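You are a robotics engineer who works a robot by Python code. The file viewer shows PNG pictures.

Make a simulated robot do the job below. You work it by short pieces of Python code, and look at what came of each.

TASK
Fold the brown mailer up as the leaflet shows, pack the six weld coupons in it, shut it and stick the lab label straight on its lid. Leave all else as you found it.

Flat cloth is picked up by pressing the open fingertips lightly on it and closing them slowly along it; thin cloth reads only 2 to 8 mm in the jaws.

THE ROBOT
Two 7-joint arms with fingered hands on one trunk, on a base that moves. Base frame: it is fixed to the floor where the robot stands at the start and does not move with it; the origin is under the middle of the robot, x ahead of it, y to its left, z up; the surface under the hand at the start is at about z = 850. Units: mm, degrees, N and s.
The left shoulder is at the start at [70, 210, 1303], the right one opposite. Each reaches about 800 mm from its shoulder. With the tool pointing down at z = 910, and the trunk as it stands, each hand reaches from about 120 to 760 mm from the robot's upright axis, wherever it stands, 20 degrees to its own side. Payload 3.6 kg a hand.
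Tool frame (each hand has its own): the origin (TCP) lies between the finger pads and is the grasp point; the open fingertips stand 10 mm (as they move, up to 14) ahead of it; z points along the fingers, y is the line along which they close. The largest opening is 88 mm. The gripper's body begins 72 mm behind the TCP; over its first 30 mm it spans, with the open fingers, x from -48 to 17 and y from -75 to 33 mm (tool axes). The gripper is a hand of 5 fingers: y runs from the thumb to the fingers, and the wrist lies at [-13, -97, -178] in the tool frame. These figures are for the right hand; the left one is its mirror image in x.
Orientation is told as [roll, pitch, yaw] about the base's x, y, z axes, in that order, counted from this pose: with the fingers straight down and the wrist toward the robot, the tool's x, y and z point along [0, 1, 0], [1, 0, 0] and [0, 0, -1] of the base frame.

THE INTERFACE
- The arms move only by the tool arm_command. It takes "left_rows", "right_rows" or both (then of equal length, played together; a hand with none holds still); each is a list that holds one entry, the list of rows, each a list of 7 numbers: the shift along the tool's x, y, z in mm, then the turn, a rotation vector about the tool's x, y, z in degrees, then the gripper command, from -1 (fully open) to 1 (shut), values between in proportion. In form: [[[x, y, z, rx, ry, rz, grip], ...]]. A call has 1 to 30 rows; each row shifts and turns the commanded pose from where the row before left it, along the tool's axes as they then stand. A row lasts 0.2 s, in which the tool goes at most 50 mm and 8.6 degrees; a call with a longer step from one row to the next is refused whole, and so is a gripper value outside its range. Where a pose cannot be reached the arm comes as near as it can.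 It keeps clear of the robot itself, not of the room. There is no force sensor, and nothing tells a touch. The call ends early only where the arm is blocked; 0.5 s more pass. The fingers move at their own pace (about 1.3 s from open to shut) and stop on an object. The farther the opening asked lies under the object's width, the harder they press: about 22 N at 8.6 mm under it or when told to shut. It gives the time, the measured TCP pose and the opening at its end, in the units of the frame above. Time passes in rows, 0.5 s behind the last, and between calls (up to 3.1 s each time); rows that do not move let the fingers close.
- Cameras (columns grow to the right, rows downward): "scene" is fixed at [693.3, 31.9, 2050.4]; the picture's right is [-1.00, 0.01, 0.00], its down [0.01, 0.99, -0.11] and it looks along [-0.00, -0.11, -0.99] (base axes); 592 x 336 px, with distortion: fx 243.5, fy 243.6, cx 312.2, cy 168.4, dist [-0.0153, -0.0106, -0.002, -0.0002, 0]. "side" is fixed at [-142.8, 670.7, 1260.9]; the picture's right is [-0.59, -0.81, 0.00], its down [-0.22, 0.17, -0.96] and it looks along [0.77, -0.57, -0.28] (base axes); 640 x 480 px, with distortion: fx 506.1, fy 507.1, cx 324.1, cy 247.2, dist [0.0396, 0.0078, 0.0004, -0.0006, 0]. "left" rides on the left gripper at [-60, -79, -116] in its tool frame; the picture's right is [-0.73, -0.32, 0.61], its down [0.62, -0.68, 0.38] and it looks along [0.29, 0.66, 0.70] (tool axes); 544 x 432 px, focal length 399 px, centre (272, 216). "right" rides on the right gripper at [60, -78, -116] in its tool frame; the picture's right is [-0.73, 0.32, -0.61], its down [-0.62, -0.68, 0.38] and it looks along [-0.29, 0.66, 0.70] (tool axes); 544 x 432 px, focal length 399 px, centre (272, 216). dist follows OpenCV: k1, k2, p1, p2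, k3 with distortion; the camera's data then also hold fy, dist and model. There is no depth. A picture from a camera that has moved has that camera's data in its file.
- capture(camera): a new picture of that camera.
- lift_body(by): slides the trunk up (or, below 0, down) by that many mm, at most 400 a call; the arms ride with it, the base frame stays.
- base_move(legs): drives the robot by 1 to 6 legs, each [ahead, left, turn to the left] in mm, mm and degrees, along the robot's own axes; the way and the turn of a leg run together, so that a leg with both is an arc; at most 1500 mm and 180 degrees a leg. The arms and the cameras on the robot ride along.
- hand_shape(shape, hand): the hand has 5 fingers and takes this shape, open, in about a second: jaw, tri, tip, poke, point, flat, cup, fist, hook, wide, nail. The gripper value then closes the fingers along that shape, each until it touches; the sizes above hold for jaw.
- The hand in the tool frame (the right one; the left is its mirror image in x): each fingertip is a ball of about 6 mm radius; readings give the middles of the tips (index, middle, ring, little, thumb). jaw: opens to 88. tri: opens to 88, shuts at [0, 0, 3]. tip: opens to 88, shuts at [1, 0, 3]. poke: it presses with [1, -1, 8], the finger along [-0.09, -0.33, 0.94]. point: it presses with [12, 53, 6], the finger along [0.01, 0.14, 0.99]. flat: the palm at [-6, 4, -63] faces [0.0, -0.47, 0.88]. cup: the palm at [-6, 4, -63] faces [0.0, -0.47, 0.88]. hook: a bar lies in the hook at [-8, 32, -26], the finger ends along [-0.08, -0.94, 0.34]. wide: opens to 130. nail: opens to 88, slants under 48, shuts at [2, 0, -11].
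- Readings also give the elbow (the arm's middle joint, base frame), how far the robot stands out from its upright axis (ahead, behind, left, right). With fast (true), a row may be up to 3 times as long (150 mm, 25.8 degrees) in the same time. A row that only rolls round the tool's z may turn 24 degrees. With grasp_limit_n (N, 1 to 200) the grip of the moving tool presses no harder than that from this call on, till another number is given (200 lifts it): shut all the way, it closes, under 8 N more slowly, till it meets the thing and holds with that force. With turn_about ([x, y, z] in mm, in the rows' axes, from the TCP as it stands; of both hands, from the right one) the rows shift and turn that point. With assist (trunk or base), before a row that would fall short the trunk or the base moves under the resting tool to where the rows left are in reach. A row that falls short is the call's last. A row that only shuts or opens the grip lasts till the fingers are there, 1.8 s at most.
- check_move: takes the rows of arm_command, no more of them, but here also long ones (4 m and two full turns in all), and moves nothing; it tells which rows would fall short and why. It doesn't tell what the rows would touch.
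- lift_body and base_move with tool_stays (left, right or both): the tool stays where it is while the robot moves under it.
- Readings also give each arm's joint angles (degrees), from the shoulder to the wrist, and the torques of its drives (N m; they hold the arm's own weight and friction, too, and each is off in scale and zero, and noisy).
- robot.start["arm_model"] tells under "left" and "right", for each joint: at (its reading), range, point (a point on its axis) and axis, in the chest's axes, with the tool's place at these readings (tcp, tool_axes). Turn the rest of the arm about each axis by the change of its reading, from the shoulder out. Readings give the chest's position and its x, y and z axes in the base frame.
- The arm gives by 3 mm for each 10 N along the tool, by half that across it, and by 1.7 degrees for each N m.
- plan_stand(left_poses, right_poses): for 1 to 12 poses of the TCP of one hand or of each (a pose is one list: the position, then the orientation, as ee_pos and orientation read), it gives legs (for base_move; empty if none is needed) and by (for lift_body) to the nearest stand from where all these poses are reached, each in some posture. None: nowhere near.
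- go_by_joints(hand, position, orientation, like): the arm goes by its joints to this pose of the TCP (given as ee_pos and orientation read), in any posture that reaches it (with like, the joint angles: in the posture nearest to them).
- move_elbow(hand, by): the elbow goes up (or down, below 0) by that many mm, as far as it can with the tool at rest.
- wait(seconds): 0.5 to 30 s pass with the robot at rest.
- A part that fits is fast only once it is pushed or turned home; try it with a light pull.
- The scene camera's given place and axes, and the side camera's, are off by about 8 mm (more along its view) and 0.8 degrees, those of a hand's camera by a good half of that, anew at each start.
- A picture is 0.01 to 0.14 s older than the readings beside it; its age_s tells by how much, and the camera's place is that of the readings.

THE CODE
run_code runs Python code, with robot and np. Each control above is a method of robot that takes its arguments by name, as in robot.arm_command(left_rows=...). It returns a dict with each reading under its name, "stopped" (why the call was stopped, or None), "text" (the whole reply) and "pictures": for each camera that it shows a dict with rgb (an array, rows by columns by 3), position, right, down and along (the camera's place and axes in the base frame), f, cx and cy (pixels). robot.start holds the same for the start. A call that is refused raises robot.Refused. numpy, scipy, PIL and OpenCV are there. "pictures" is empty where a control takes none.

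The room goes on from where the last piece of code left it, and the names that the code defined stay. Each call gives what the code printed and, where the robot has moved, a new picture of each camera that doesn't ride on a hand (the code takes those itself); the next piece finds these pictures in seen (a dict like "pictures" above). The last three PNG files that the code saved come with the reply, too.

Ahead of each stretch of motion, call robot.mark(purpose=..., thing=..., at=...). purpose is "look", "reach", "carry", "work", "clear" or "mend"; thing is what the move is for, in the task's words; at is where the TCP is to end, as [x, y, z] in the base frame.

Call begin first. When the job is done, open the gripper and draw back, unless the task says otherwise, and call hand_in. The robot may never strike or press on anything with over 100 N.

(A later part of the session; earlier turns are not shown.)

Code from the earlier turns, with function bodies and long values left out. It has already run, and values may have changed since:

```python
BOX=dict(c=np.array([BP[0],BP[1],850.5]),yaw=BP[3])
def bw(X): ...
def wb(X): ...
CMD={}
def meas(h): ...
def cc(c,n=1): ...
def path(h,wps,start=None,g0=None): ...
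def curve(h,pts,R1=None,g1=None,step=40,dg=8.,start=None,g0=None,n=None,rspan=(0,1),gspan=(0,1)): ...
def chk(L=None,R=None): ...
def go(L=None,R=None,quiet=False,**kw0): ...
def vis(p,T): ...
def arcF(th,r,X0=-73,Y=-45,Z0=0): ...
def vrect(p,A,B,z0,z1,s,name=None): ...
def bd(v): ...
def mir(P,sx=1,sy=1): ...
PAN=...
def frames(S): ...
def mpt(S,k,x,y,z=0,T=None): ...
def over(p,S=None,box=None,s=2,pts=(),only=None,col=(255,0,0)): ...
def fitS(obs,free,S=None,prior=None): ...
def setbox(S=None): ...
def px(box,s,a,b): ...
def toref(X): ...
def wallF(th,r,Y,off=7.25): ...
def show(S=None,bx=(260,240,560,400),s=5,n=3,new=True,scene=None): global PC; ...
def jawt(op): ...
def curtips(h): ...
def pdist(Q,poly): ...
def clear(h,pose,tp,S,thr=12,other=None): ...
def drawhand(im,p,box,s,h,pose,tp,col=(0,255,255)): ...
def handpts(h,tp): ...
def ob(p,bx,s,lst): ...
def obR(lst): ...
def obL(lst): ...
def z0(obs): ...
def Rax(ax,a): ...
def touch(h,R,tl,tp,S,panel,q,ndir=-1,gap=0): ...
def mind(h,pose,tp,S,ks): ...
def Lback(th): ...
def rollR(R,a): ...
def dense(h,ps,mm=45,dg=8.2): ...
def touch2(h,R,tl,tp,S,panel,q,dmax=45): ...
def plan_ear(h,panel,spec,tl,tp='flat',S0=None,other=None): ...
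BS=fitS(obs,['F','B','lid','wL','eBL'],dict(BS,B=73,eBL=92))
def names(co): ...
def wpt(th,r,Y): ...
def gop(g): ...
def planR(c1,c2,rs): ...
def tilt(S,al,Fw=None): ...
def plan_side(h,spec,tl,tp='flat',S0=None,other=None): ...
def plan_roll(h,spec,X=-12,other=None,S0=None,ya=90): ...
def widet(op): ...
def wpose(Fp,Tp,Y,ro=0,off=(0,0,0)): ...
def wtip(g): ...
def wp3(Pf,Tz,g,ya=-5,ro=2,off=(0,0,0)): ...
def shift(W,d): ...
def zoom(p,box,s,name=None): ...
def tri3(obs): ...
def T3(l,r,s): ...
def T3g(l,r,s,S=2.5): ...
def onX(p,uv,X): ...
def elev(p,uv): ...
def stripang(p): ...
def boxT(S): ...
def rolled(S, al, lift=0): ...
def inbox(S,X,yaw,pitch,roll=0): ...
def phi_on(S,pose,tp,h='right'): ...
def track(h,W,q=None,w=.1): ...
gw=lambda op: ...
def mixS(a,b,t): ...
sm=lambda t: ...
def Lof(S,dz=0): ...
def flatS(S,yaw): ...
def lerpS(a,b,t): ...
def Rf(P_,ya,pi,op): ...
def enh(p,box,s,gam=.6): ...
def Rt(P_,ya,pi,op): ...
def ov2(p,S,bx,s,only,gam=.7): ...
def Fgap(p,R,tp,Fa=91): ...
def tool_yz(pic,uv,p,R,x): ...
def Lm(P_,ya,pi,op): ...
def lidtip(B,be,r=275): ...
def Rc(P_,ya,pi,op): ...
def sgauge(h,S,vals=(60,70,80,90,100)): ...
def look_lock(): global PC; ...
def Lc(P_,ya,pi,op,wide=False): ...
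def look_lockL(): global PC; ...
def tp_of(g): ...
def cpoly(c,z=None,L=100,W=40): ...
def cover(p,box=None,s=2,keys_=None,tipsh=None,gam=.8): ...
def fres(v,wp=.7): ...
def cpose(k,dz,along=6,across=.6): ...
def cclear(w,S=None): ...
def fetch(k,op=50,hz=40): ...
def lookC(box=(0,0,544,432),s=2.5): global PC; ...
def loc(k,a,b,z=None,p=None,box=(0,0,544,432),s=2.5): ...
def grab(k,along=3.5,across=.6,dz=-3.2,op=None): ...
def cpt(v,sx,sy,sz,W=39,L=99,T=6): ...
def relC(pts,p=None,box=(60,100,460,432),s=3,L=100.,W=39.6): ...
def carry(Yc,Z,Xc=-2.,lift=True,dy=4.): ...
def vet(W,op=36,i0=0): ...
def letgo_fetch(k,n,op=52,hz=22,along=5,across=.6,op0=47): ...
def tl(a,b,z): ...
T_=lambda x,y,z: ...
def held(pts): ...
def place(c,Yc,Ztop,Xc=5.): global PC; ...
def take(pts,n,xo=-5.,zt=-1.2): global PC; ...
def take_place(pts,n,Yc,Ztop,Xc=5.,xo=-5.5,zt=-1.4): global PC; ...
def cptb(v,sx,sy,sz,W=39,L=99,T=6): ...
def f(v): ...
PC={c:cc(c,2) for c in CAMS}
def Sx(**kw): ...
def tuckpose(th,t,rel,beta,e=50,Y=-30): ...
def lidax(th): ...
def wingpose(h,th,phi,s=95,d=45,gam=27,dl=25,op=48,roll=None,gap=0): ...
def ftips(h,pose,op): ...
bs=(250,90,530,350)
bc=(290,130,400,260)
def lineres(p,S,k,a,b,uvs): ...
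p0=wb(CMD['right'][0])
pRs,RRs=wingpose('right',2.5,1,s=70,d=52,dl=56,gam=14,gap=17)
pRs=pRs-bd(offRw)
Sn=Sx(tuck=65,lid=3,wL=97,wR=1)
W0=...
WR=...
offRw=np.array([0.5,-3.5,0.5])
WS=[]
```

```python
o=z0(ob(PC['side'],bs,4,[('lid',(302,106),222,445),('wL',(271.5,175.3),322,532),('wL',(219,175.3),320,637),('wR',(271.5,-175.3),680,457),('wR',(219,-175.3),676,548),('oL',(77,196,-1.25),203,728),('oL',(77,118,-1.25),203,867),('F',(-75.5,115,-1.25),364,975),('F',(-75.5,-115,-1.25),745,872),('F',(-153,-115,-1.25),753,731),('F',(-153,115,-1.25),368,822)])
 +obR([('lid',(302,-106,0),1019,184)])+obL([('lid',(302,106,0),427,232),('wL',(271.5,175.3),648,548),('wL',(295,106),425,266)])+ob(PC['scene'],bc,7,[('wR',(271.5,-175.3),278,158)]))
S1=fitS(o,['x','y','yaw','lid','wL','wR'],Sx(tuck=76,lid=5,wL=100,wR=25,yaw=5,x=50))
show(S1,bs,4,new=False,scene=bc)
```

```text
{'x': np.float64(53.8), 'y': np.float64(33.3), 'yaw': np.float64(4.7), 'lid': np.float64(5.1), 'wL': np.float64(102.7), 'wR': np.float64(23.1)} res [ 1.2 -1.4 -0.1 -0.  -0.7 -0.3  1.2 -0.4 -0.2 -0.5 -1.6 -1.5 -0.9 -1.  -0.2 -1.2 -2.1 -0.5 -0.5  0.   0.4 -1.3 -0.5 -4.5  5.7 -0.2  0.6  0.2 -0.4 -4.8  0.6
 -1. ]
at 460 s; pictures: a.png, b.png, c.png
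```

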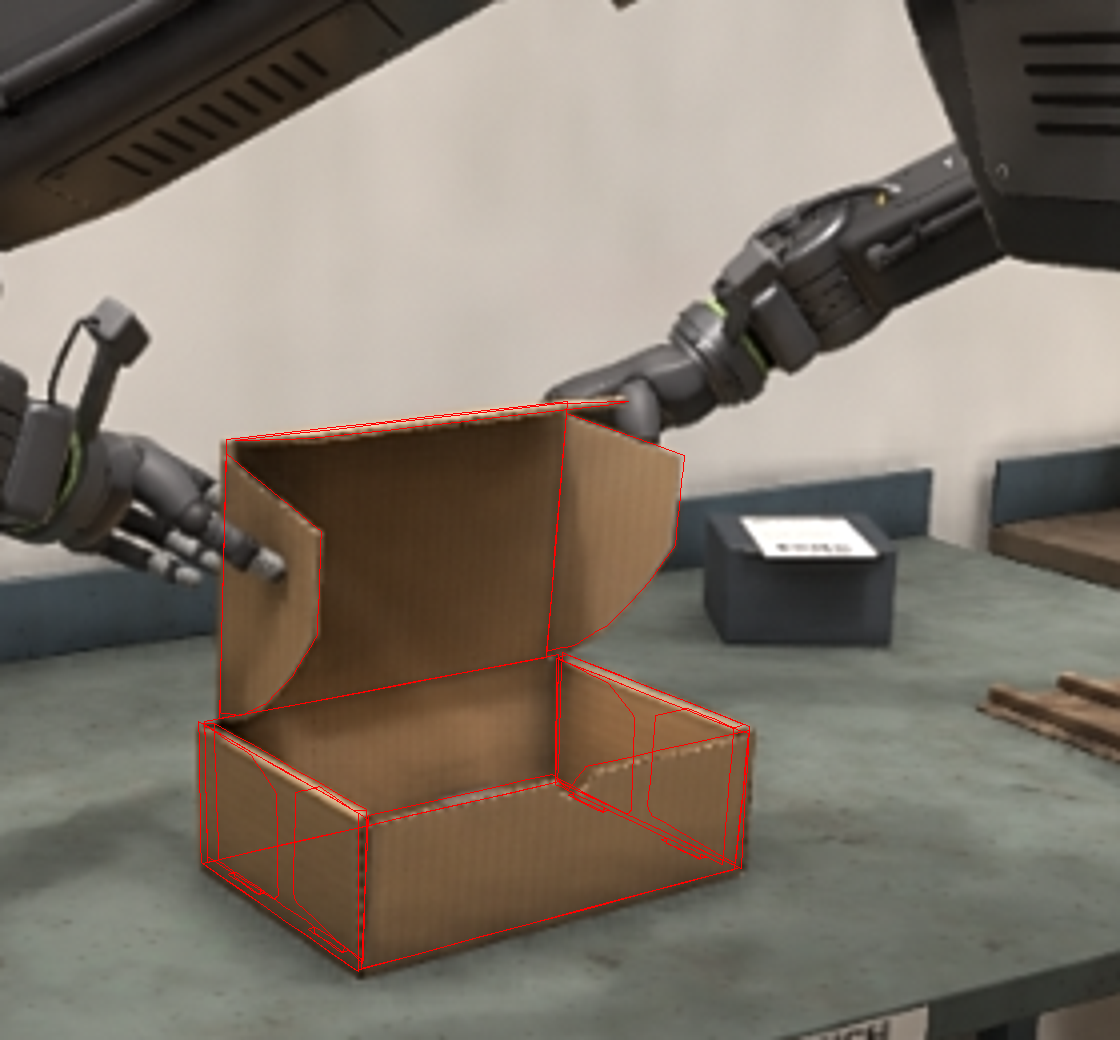

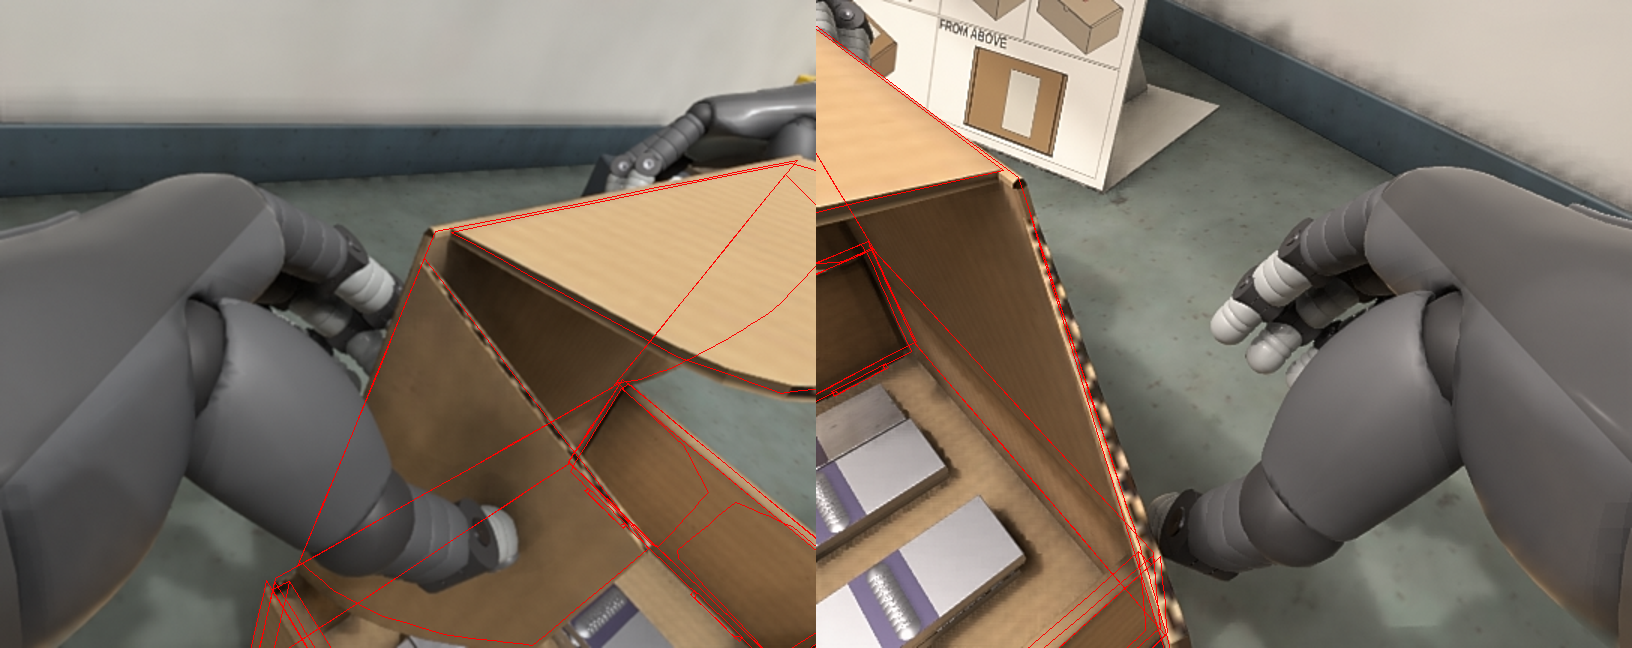

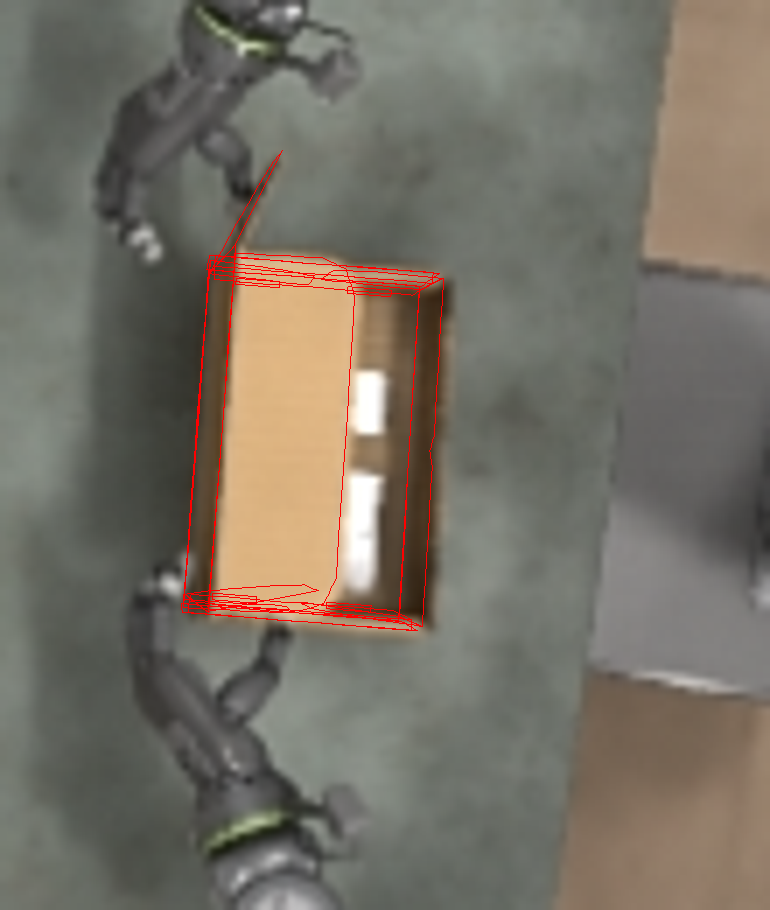

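```python
BS.update(x=51.5,y=34.5,yaw=4.9,lid=4,tuck=76,wL=102,wR=24); setbox(); print(BOX)
def wdist(h,pose,op,S,k):
    o,lab=handpts(h,jawt(op)); m=np.array([l.startswith('thumb') for l in lab]); W_=o[m,:3]@pose[1].T+pose[0]; R,t=frames(S)[k]
    L_=(W_-t)@R; d=pdist(L_,PAN[k][3])-o[m,3]-1.25; i=d.argmin(); return d[i],L_[i],lab[m][i]
def wingtouch(h,th,phi,S,op=48,**kw):
    k='wL' if h=='left' else 'wR'; S=dict(S,lid=th+.5,**{k:phi})
    for g in np.arange(30,-2,-.5):
        P_=wingpose(h,th,phi,gap=g,op=op,**kw); d,Lp,l=wdist(h,P_,op,S,k)
        if d<=0: break
    return P_,g,Lp,l
t_,R_=meas('right'); print('now',wb(t_),wdist('right',(t_,R_),48,BS,'wR'))
WS=[]
for phi,gam,dl,s_,d_ in [(20,10,51,78,51),(20,2,52,78,52),(20,-6,53,78,53),(21,-14,54,78,54),(23,-22,55,78,55),(30,-28,55,78,56),(41,-28,55,78,56),(52,-24,54,79,56),(62,-17,52,81,55),(70,-10,50,83,54),(77,-3,48,86,52),(83,4,46,89,50),(88,11,44,92,48),(93,19,42,95,45),(98,27,40,97,43)]:
    (p,R),g,Lp,l=wingtouch('right',3.5,phi,BS,s=s_,d=d_,gam=gam,dl=dl); WS.append((p-bd(offRw),R,gw(48)))
    print(phi,gam,wb(p),g,Lp.round(),l,clear('right',(p,R),jawt(48),Sx(wR=phi),6))
r=chk(None,WS)
for t in track('right',WS)[::3]: print(t)
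```

```text
{'c': array([597.1,  10.8, 850.5]), 'yaw': np.float64(-5.438597410646848)}
now [  94.  -126.6  159.1] (np.float64(-0.7938154344520463), array([ 242.1, -149.8,   -8.5]), np.str_('thumb1'))
20 10 [  96.5 -154.4  159.6] 6.0 [ 242. -168.   -9.] thumb1 wR:thumb1 -0,thumb2 -0
20 2 [  97.8 -160.   159.7] 7.5 [ 242. -168.   -9.] thumb1 wR:thumb1 -0,thumb2 -0
20 -6 [  98.6 -165.7  159.8] 9.0 [ 242. -168.   -9.] thumb1 wR:thumb1 -0,thumb2 -0
21 -14 [  97.3 -171.1  159.7] 10.0 [ 242. -168.   -9.] thumb1 wR:thumb1 -0,thumb2 -0,thumb0 5
23 -22 [  94.4 -176.2  159.6] 11.0 [ 242. -168.   -9.] thumb1 wR:thumb1 -0,thumb2 -0,thumb0 3
30 -28 [  85.  -178.6  159. ] 10.5 [ 242. -169.   -9.] thumb1 wR:thumb1 -0,thumb2 -0,thumb0 4
41 -28 [  73.2 -174.2  158.3] 9.0 [ 242. -171.   -9.] thumb1 wR:thumb1 -0,thumb2 -0
52 -24 [  63.  -164.7  158.6] 6.5 [ 243. -173.   -9.] thumb1 wR:thumb1 -0,thumb2 -0
62 -17 [  56.2 -150.9  160.2] 3.0 [ 245. -173.   -9.] thumb1 wR:thumb1 -0,thumb2 -0
70 -10 [  52.4 -137.3  161.9] -0.5 [ 236. -160.   -7.] thumb2 wR:thumb2 -0,thumb1 -0
77 -3 [  52.1 -127.1  164.9] -0.5 [ 239. -158.   -7.] thumb2 wR:thumb2 -0,thumb1 3
83 4 [  52.4 -118.   167.8] -0.5 [ 242. -156.   -7.] thumb2 lid:index2 4 | wR:thumb2 -0,index2 4,thumb1 6
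88 11 [  52.9 -110.   170.8] -0.5 [ 245. -154.   -7.] thumb2 lid:index2 3,middle2 6 | wR:thumb2 -0,index2 5,middle2 6
93 19 [  54.3 -102.3  173.9] 0.0 [ 248. -151.   -7.] thumb2 lid:index2 3 | wR:thumb2 -0
98 27 [ 54.4 -94.7 175.8] 0.0 [ 250. -149.   -7.] thumb2 lid:index2 1,middle2 5 | wR:thumb2 -0
15 rows: every row is in reach
right fingertips at the last pose, as now bent (base frame): [[668.0, -71.0, 1030.0], [672.0, -79.0, 1020.0], [677.0, -89.0, 1011.0], [685.0, -104.0, 1008.0], [614.0, -98.0, 1023.0]]
(array([  78.,   36., -115.,   75.,  -22.,   10.,  154.]), np.float64(0.3), 18)
(array([  83.,   38., -122.,   90.,    4.,  -22.,  144.]), np.float64(0.1), 25)
(array([  73.,   42., -109.,  100.,    7.,  -44.,  140.]), np.float64(0.0), 32)
(array([  70.,   45., -105.,   99.,    6.,  -25.,  129.]), np.float64(0.1), 42)
(array([  78.,   39., -116.,   87.,   11.,    5.,  124.]), np.float64(0.1), 31)
at 460 s; pictures: scene, side
```

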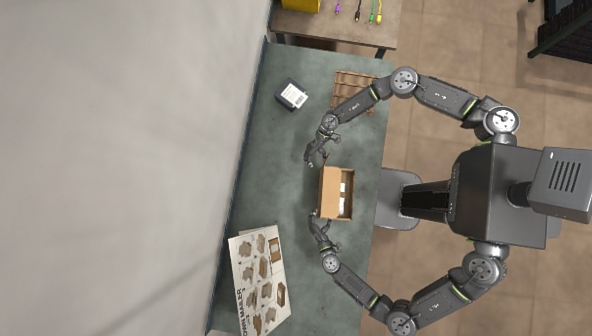

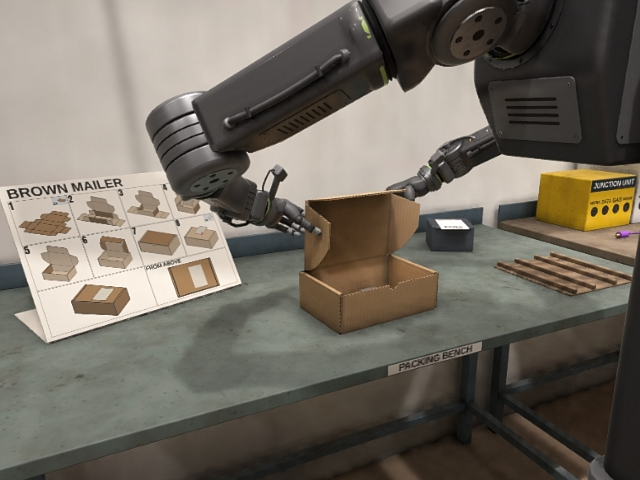

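```python
WS=[]
for phi,gam,dl,s_,d_ in [(19,14,50,84,46),(21,8,50,86,55),(36,5,50,81,55),(51,5,50,76,55),(66,8,48,74,55)]:
    (p,R),g,Lp,l=wingtouch('right',3.5,phi,BS,s=s_,d=d_,gam=gam,dl=dl); WS.append((p-bd(offRw),R,gw(48)))
    print(phi,gam,wb(p),g,Lp.round(),l,clear('right',(p,R),jawt(48),Sx(wR=phi),6))
if 'every row' in chk(None,WS)['text']:
    robot.mark(purpose='work',thing="mailer's right wing",at=[float(v) for v in WS[-1][0]])
    go(None,WS)
    show(Sx(wR=66),bs,4,scene=bc)
```

```text
19 14 [  97.4 -147.3  165.7] 5.0 [ 248. -164.   -9.] thumb1 wR:thumb1 -0,thumb2 -0
21 8 [  93.8 -159.1  167.5] 6.0 [ 250. -172.   -9.] thumb1 wR:thumb1 -0,thumb2 -0
36 5 [  77.9 -155.4  161.5] 3.5 [ 245. -173.   -9.] thumb1 wR:thumb1 -0,thumb2 -0
51 5 [  64.  -145.2  155.6] 0.5 [ 240. -173.   -9.] thumb1 wR:thumb1 -0,thumb2 -0
66 8 [  54.4 -131.6  153. ] -0.5 [ 227. -161.   -7.] thumb2 wR:thumb2 -0,thumb1 3
5 rows: every row is in reach
right fingertips at the last pose, as now bent (base frame): [[668.0, -117.0, 1007.0], [669.0, -127.0, 998.0], [671.0, -139.0, 990.0], [673.0, -156.0, 990.0], [609.0, -126.0, 1000.0]]
Traceback (most recent call last):
  File "code281", line 7, in <module>
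    go(None,WS)
    ~~^^^^^^^^^
  File "code10", line 50, in go
    upd(robot.arm_command(**kw,**kw0))
        ~~~~~~~~~~~~~~~~~^^^^^^^^^^^^
Refused: row 1 steps farther than a row can; nothing moved
at 460 s; pictures: scene, side
```

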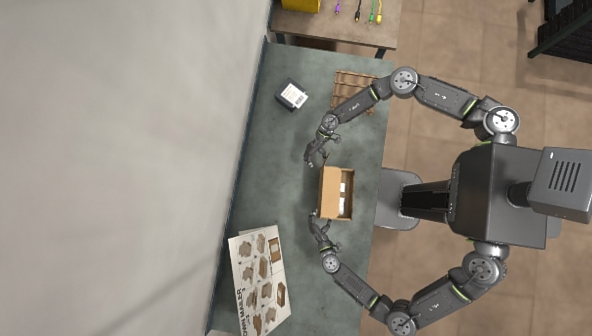

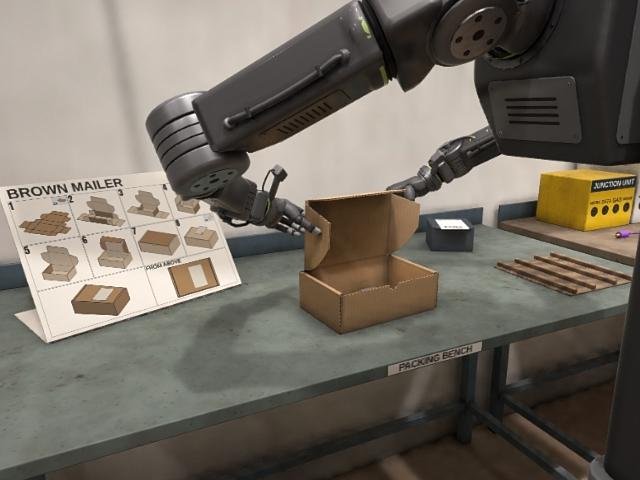

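```python
def dens(h,W,mm=48,dg=8.2):
    return path(h,[(w[0],w[1],w[2],mm,dg) for w in W])
W=dens('right',WS); print(len(W))
go(None,W)
show(Sx(wR=66),bs,4,scene=bc)
```

```text
6
left box [ 54.6  96.1 175.6] ori [-56.7  -2.3 -19.8] open 47.7 err [-0.6 -3.   0.9] [ 0.1 -0.1 -0. ] q [ 45.  53. -69.  82. 140. -31. -21.]
right box [  56.5 -130.6  153.6] ori [41.2 -3.3  8.3] open 48.8 err [ 2.6 -2.6  1.1] [-0.3  0.1  0.3] q [  78.   40. -116.   88.  -27.    1.  160.]
t 462.2 stopped None
at 462 s; pictures: scene, side, a.png, b.png, c.png
```

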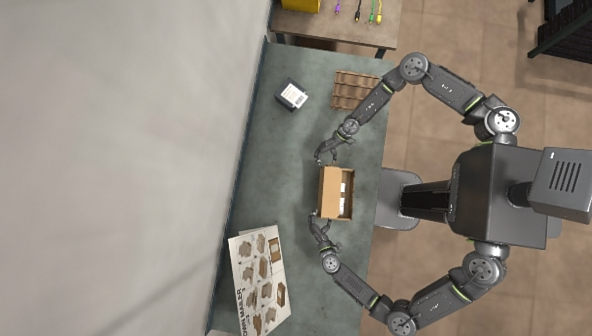

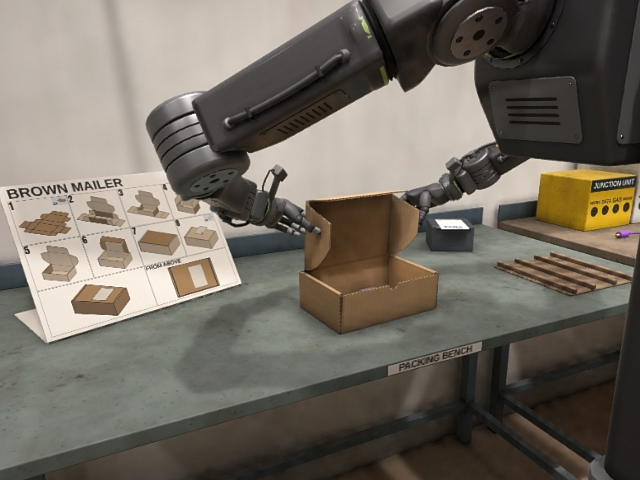

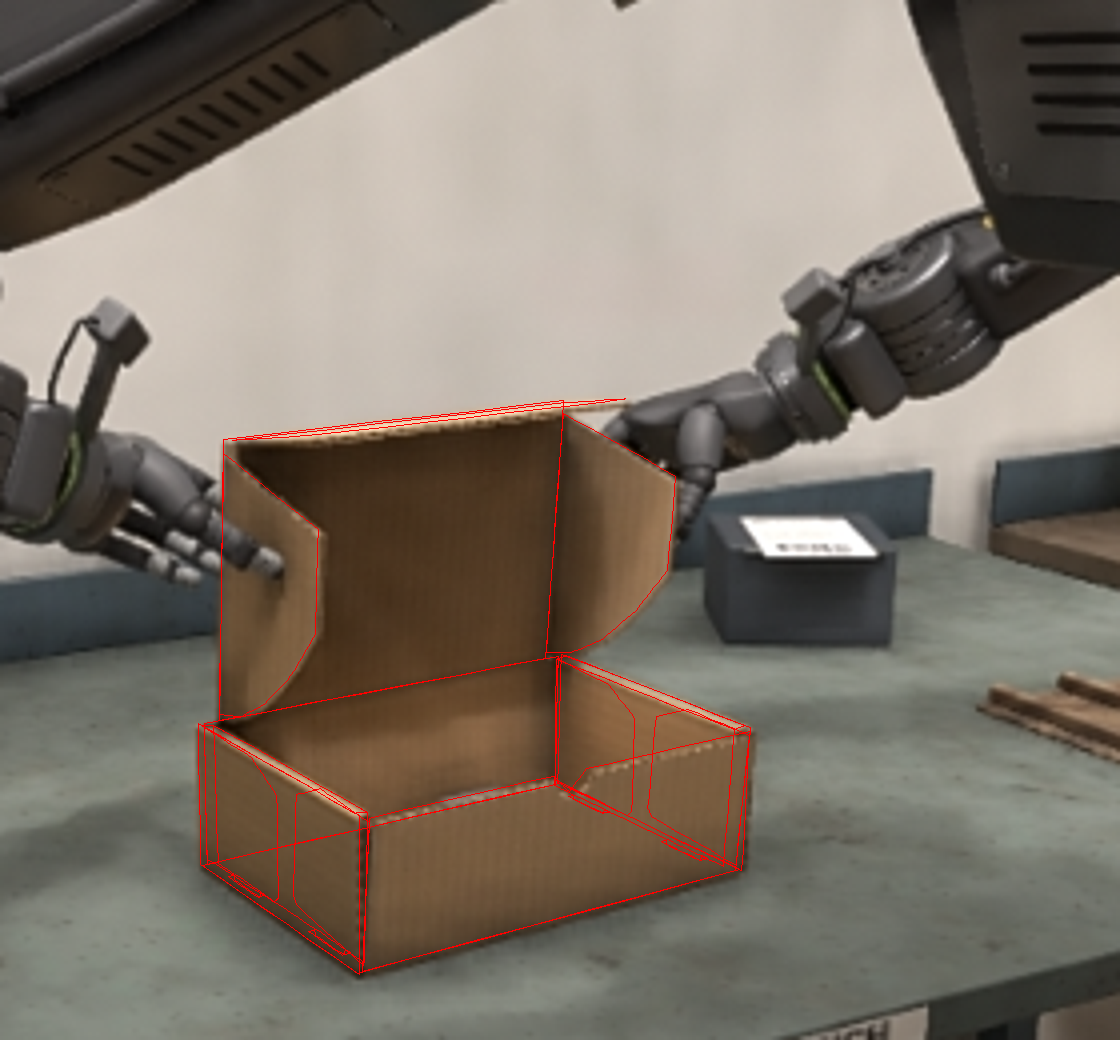

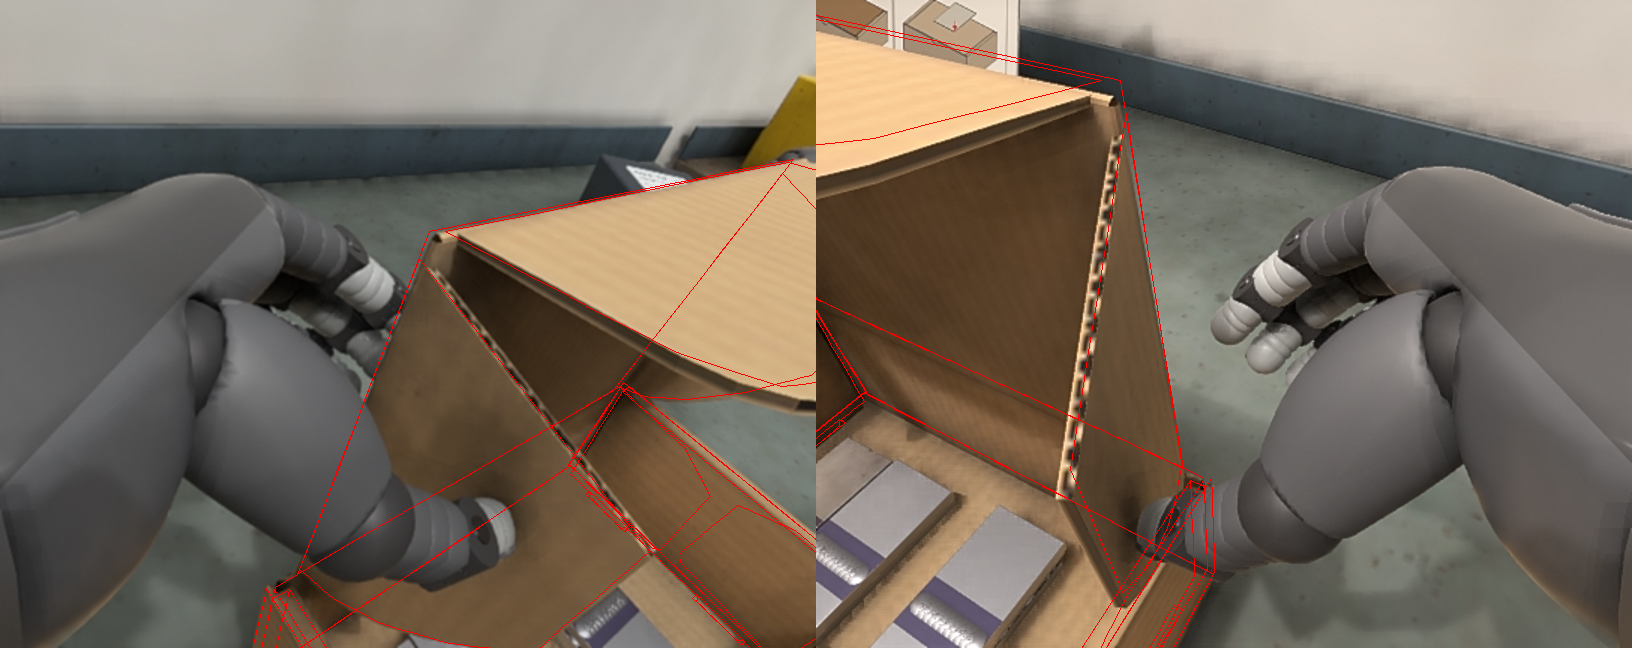

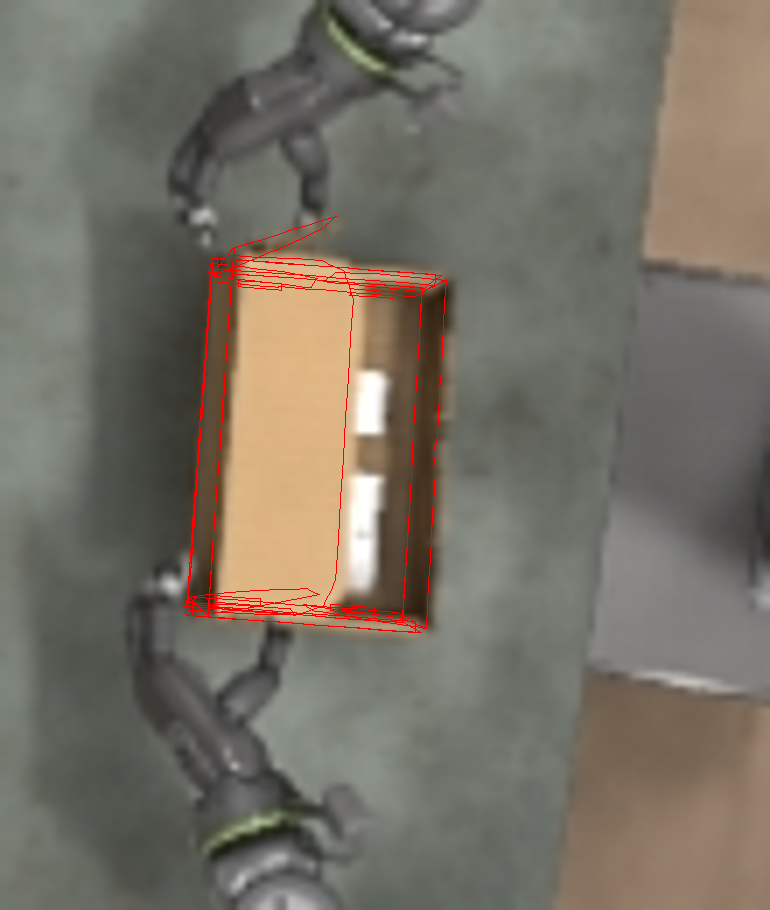

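```python
BS.update(x=51.0,y=34.8,yaw=4.8,lid=5,tuck=77,wR=66); setbox()
offRw=np.array([1.8,-2.8,1.0]); offLw=np.array([-0.7,-2.3,0.9])
WR=[];WL=[]
for (phi,gam,dl,s_,d_),(phl,gl) in zip([(78,15,46,84,51),(89,21,43,92,47),(97,27,40,98,44)],[(100,22),(98,24.5),(97,27)]):
    p,R=wingpose('right',4.5,phi,s=s_,d=d_,gam=gam,dl=dl); WR.append((p-bd(offRw),R,gw(48)))
    p,R=wingpose('left',4.5,phl,s=98,d=44,gam=gl,dl=32); WL.append((p-bd(offLw),R,gw(48)))
WR2=[];WL2=[]
for th in np.linspace(4.5,54,9)[1:]:
    u=(th-4.5)/49.5
    p,R=wingpose('right',th,96,s=98+6*u,d=44,gam=27,dl=40-8*u); WR2.append((p-bd(offRw),R,gw(48)))
    S=Sx(lid=th+.5,wL=96,wR=96); print(round(th),wb(p),clear('right',(p,R),jawt(48),S,14))
    p,R=wingpose('left',th,96,s=98+6*u,d=44,gam=27,dl=32-4*u); WL2.append((p-bd(offLw),R,gw(48)))
print(clear('left',(p,R),jawt(48),S,20))
r=chk(WL+WL2,WR+WR2)
for t in track('right',WR+WR2)[::2]: print(t)
for t in track('left',WL+WL2)[::2]: print(t)
```

```text
11 [ 41.2 -96.1 173.9] lid:index2 -0,middle2 4,ring2 9 | wR:thumb2 -0,thumb1 11,ring2 12
17 [ 31.  -96.1 170.2] lid:index2 0,middle2 4,ring2 9 | wR:thumb2 -0,thumb1 11,ring2 12
23 [ 21.1 -96.1 165.5] lid:index2 0,middle2 4,ring2 9 | wR:thumb2 -0,thumb1 11,ring2 13
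29 [ 11.7 -96.2 159.7] lid:index2 0,middle2 4,ring2 9 | wR:thumb2 -0,thumb1 12,ring2 13
35 [  3.  -96.2 152.9] lid:index2 0,middle2 4,ring2 9 | wR:thumb2 -0,thumb1 12,ring2 13
42 [ -5.1 -96.2 145.1] lid:index2 0,middle2 4,ring2 9 | wR:thumb2 -0,thumb1 12,ring2 13
48 [-12.3 -96.2 136.4] lid:index2 0,middle2 4,ring2 9 | wR:thumb2 -0,thumb1 12,ring2 13
54 [-18.6 -96.2 127. ] lid:index2 0,middle2 4,ring2 8 | wR:thumb2 -0,thumb1 12,ring2 13
lid:index2 0,middle2 4,ring2 8 | eFL:thumb2 20 | wL:thumb2 -0,thumb1 12,ring2 13 | oL:thumb2 17,thumb1 17 | sL:thumb2 17,thumb1 17 | iL:thumb2 18
11 rows: every row is in reach
left fingertips at the last pose, as now bent (base frame): [[598.0, 91.0, 999.0], [610.0, 95.0, 994.0], [623.0, 102.0, 992.0], [634.0, 114.0, 994.0], [574.0, 123.0, 955.0]]
right fingertips at the last pose, as now bent (base frame): [[581.0, -65.0, 999.0], [592.0, -73.0, 995.0], [603.0, -81.0, 992.0], [611.0, -96.0, 996.0], [551.0, -93.0, 953.0]]
(array([  74.,   40., -110.,   84.,  -24.,    9.,  152.]), np.float64(0.1), 20)
(array([  72.,   34., -105.,   73.,  -19.,   28.,  143.]), np.float64(0.1), 29)
(array([ 63.,  40., -95.,  81., -19.,  22., 128.]), np.float64(0.1), 44)
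(array([ 49.,  43., -82.,  86., -19.,  20., 110.]), np.float64(0.1), 58)
(array([ 36.,  42., -69.,  86., -19.,  24.,  92.]), np.float64(0.1), 57)
(array([ 25.,  38., -58.,  82., -19.,  32.,  74.]), np.float64(0.1), 49)
(array([ 43.,  51., -65.,  79., 139., -35., -24.]), np.float64(0.1), 25)
(array([ 42.,  48., -61.,  75., 135., -43., -24.]), np.float64(0.0), 29)
(array([ 30.,  49., -50.,  83., 134., -39., -37.]), np.float64(0.1), 30)
(array([ 18.,  47., -38.,  87., 133., -38., -52.]), np.float64(0.1), 31)
(array([  8.,  41., -26.,  87., 132., -42., -68.]), np.float64(0.1), 32)
(array([  1.,  33., -17.,  84., 131., -49., -85.]), np.float64(0.1), 32)
at 462 s; pictures: scene, side
```

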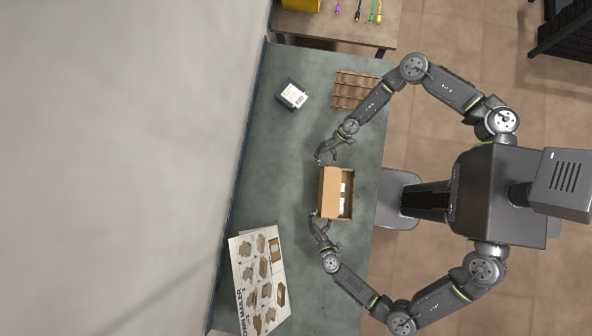

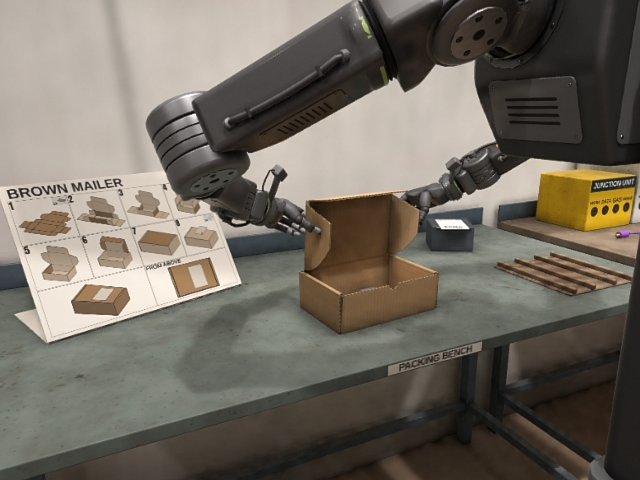

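```python
robot.mark(purpose='work',thing="mailer's wings and lid",at=[float(v) for v in WR2[-1][0]])
go(dens('left',WL+WL2[:2]),dens('right',WR+WR2[:2]))
show(Sx(lid=17.4,wL=96,wR=96),bs,4,scene=bc)
```

```text
left box [ 30.6  97.3 170.7] ori [-51.1 -14.6 -28. ] open 48.9 err [-1.2 -1.2  1.5] [0.2 0.3 0.1] q [ 36.  53. -59.  84. 142. -35. -41.]
right box [ 29.  -97.4 171.4] ori [ 44.2 -14.7  28.2] open 43.4 err [-0.1 -4.1  2.2] [-0.1  0.3  0.2] q [ 61.  41. -92.  82. -25.  22. 133.]
t 464.2 stopped None
at 464 s; pictures: scene, side, a.png, b.png, c.png
```

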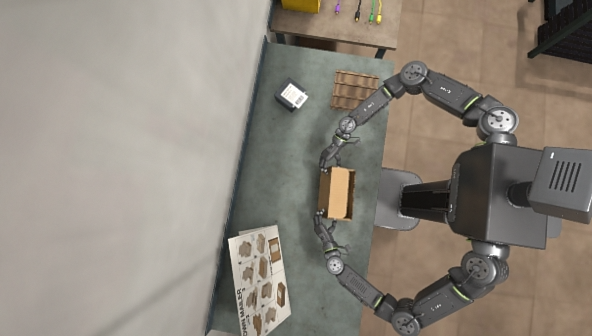

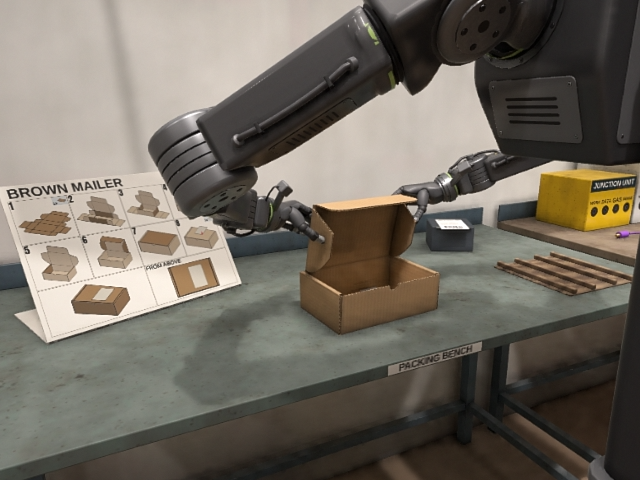

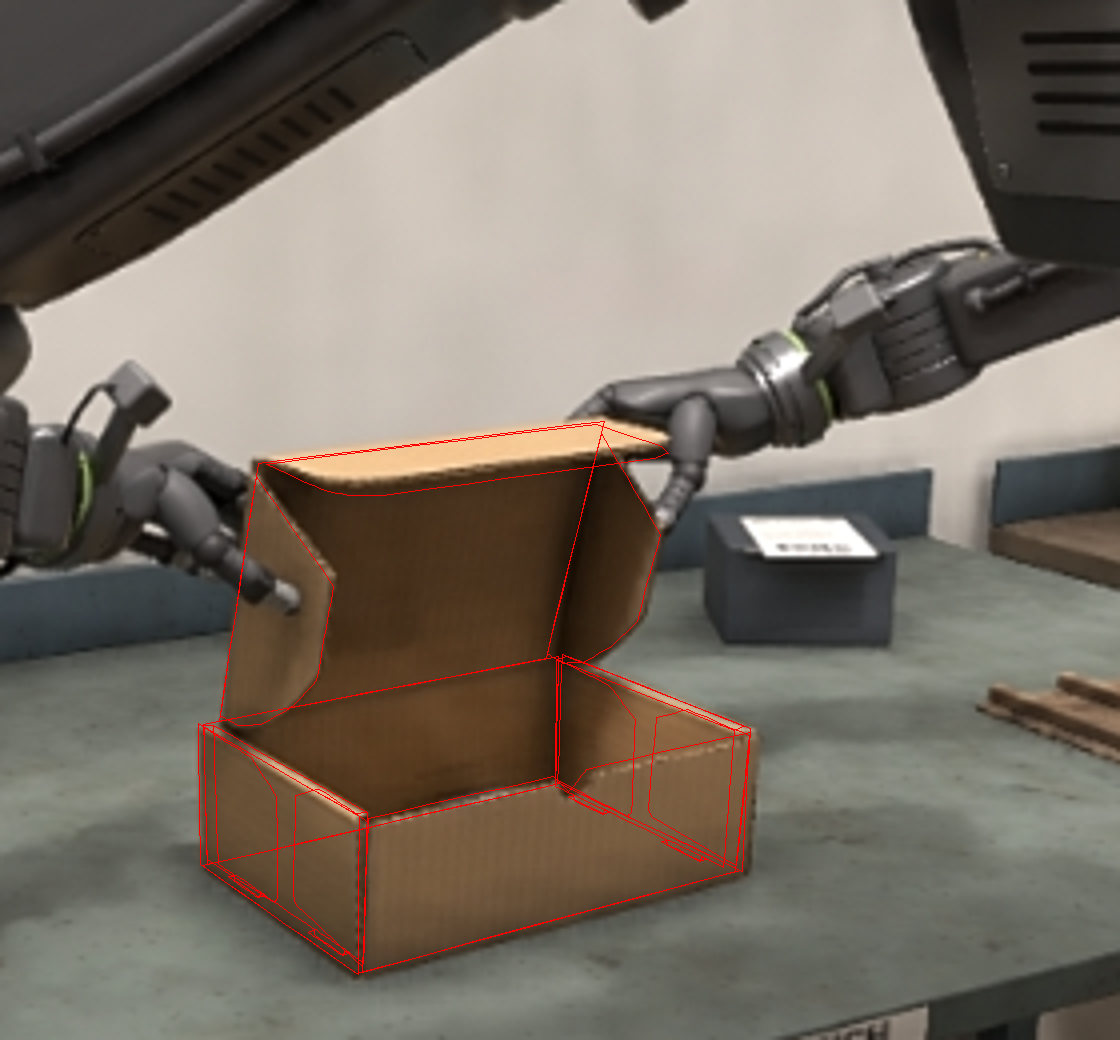

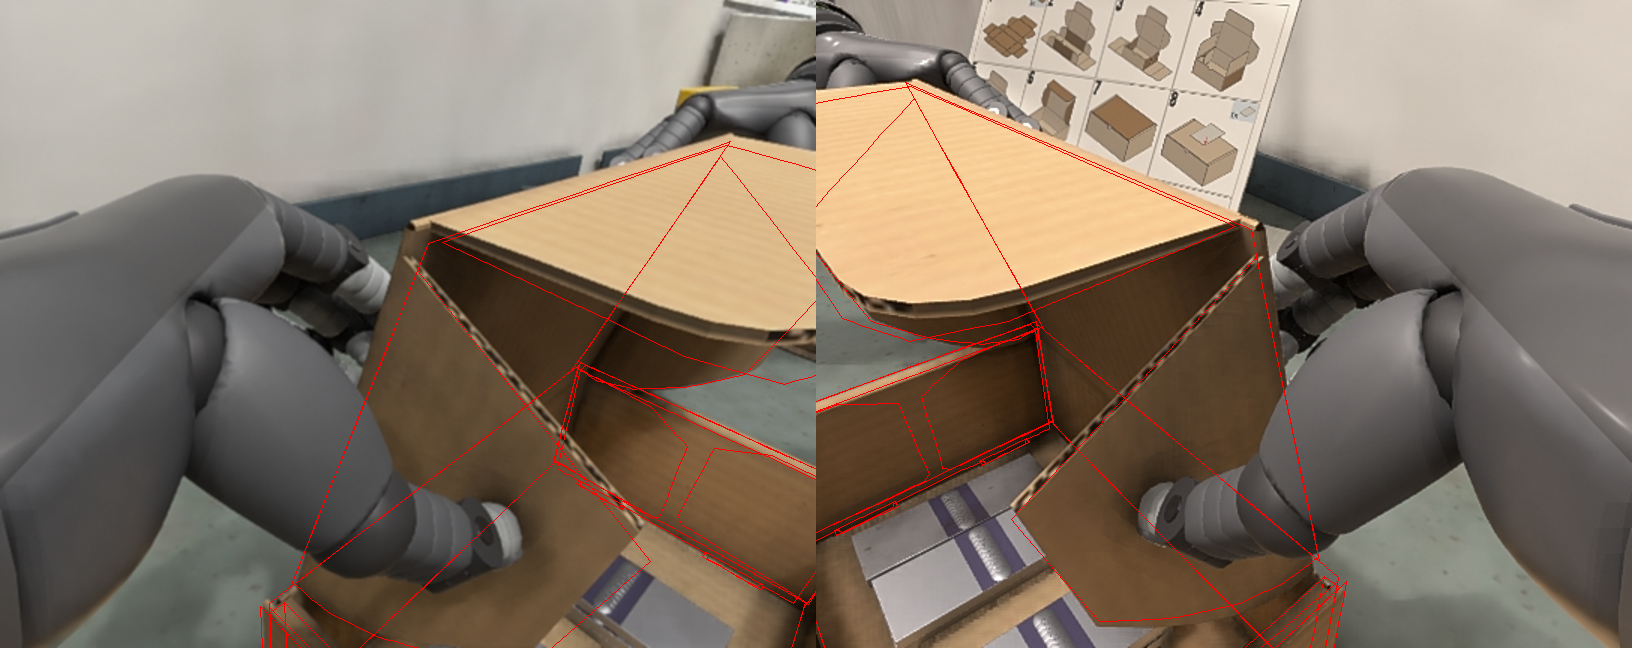

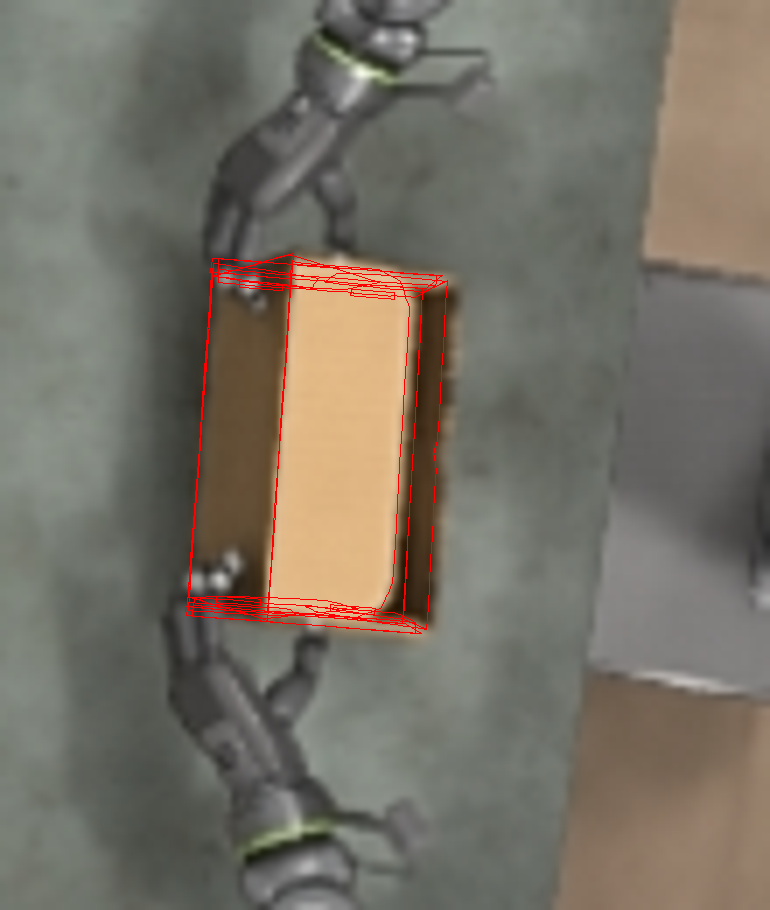

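```python
go(WL2[2:5],WR2[2:5])
show(Sx(lid=34.5,wL=96,wR=96,tuck=76),bs,4,scene=bc)
```

```text
left box [  2.4  97.  152.9] ori [-42.5 -31.  -32.2] open 48.2 err [-1.4 -1.6  1. ] [ 0.1  0.  -0.1] q [ 15.  48. -39.  88. 141. -36. -65.]
right box [  1.8 -98.4 155. ] ori [ 36.9 -30.7  32.2] open 45.4 err [ 0.6 -5.   3.1] [-0.4  0.3  0.1] q [ 41.  43. -72.  87. -25.  22. 106.]
t 465.4 stopped None
at 465 s; pictures: scene, side, a.png, b.png, c.png
```

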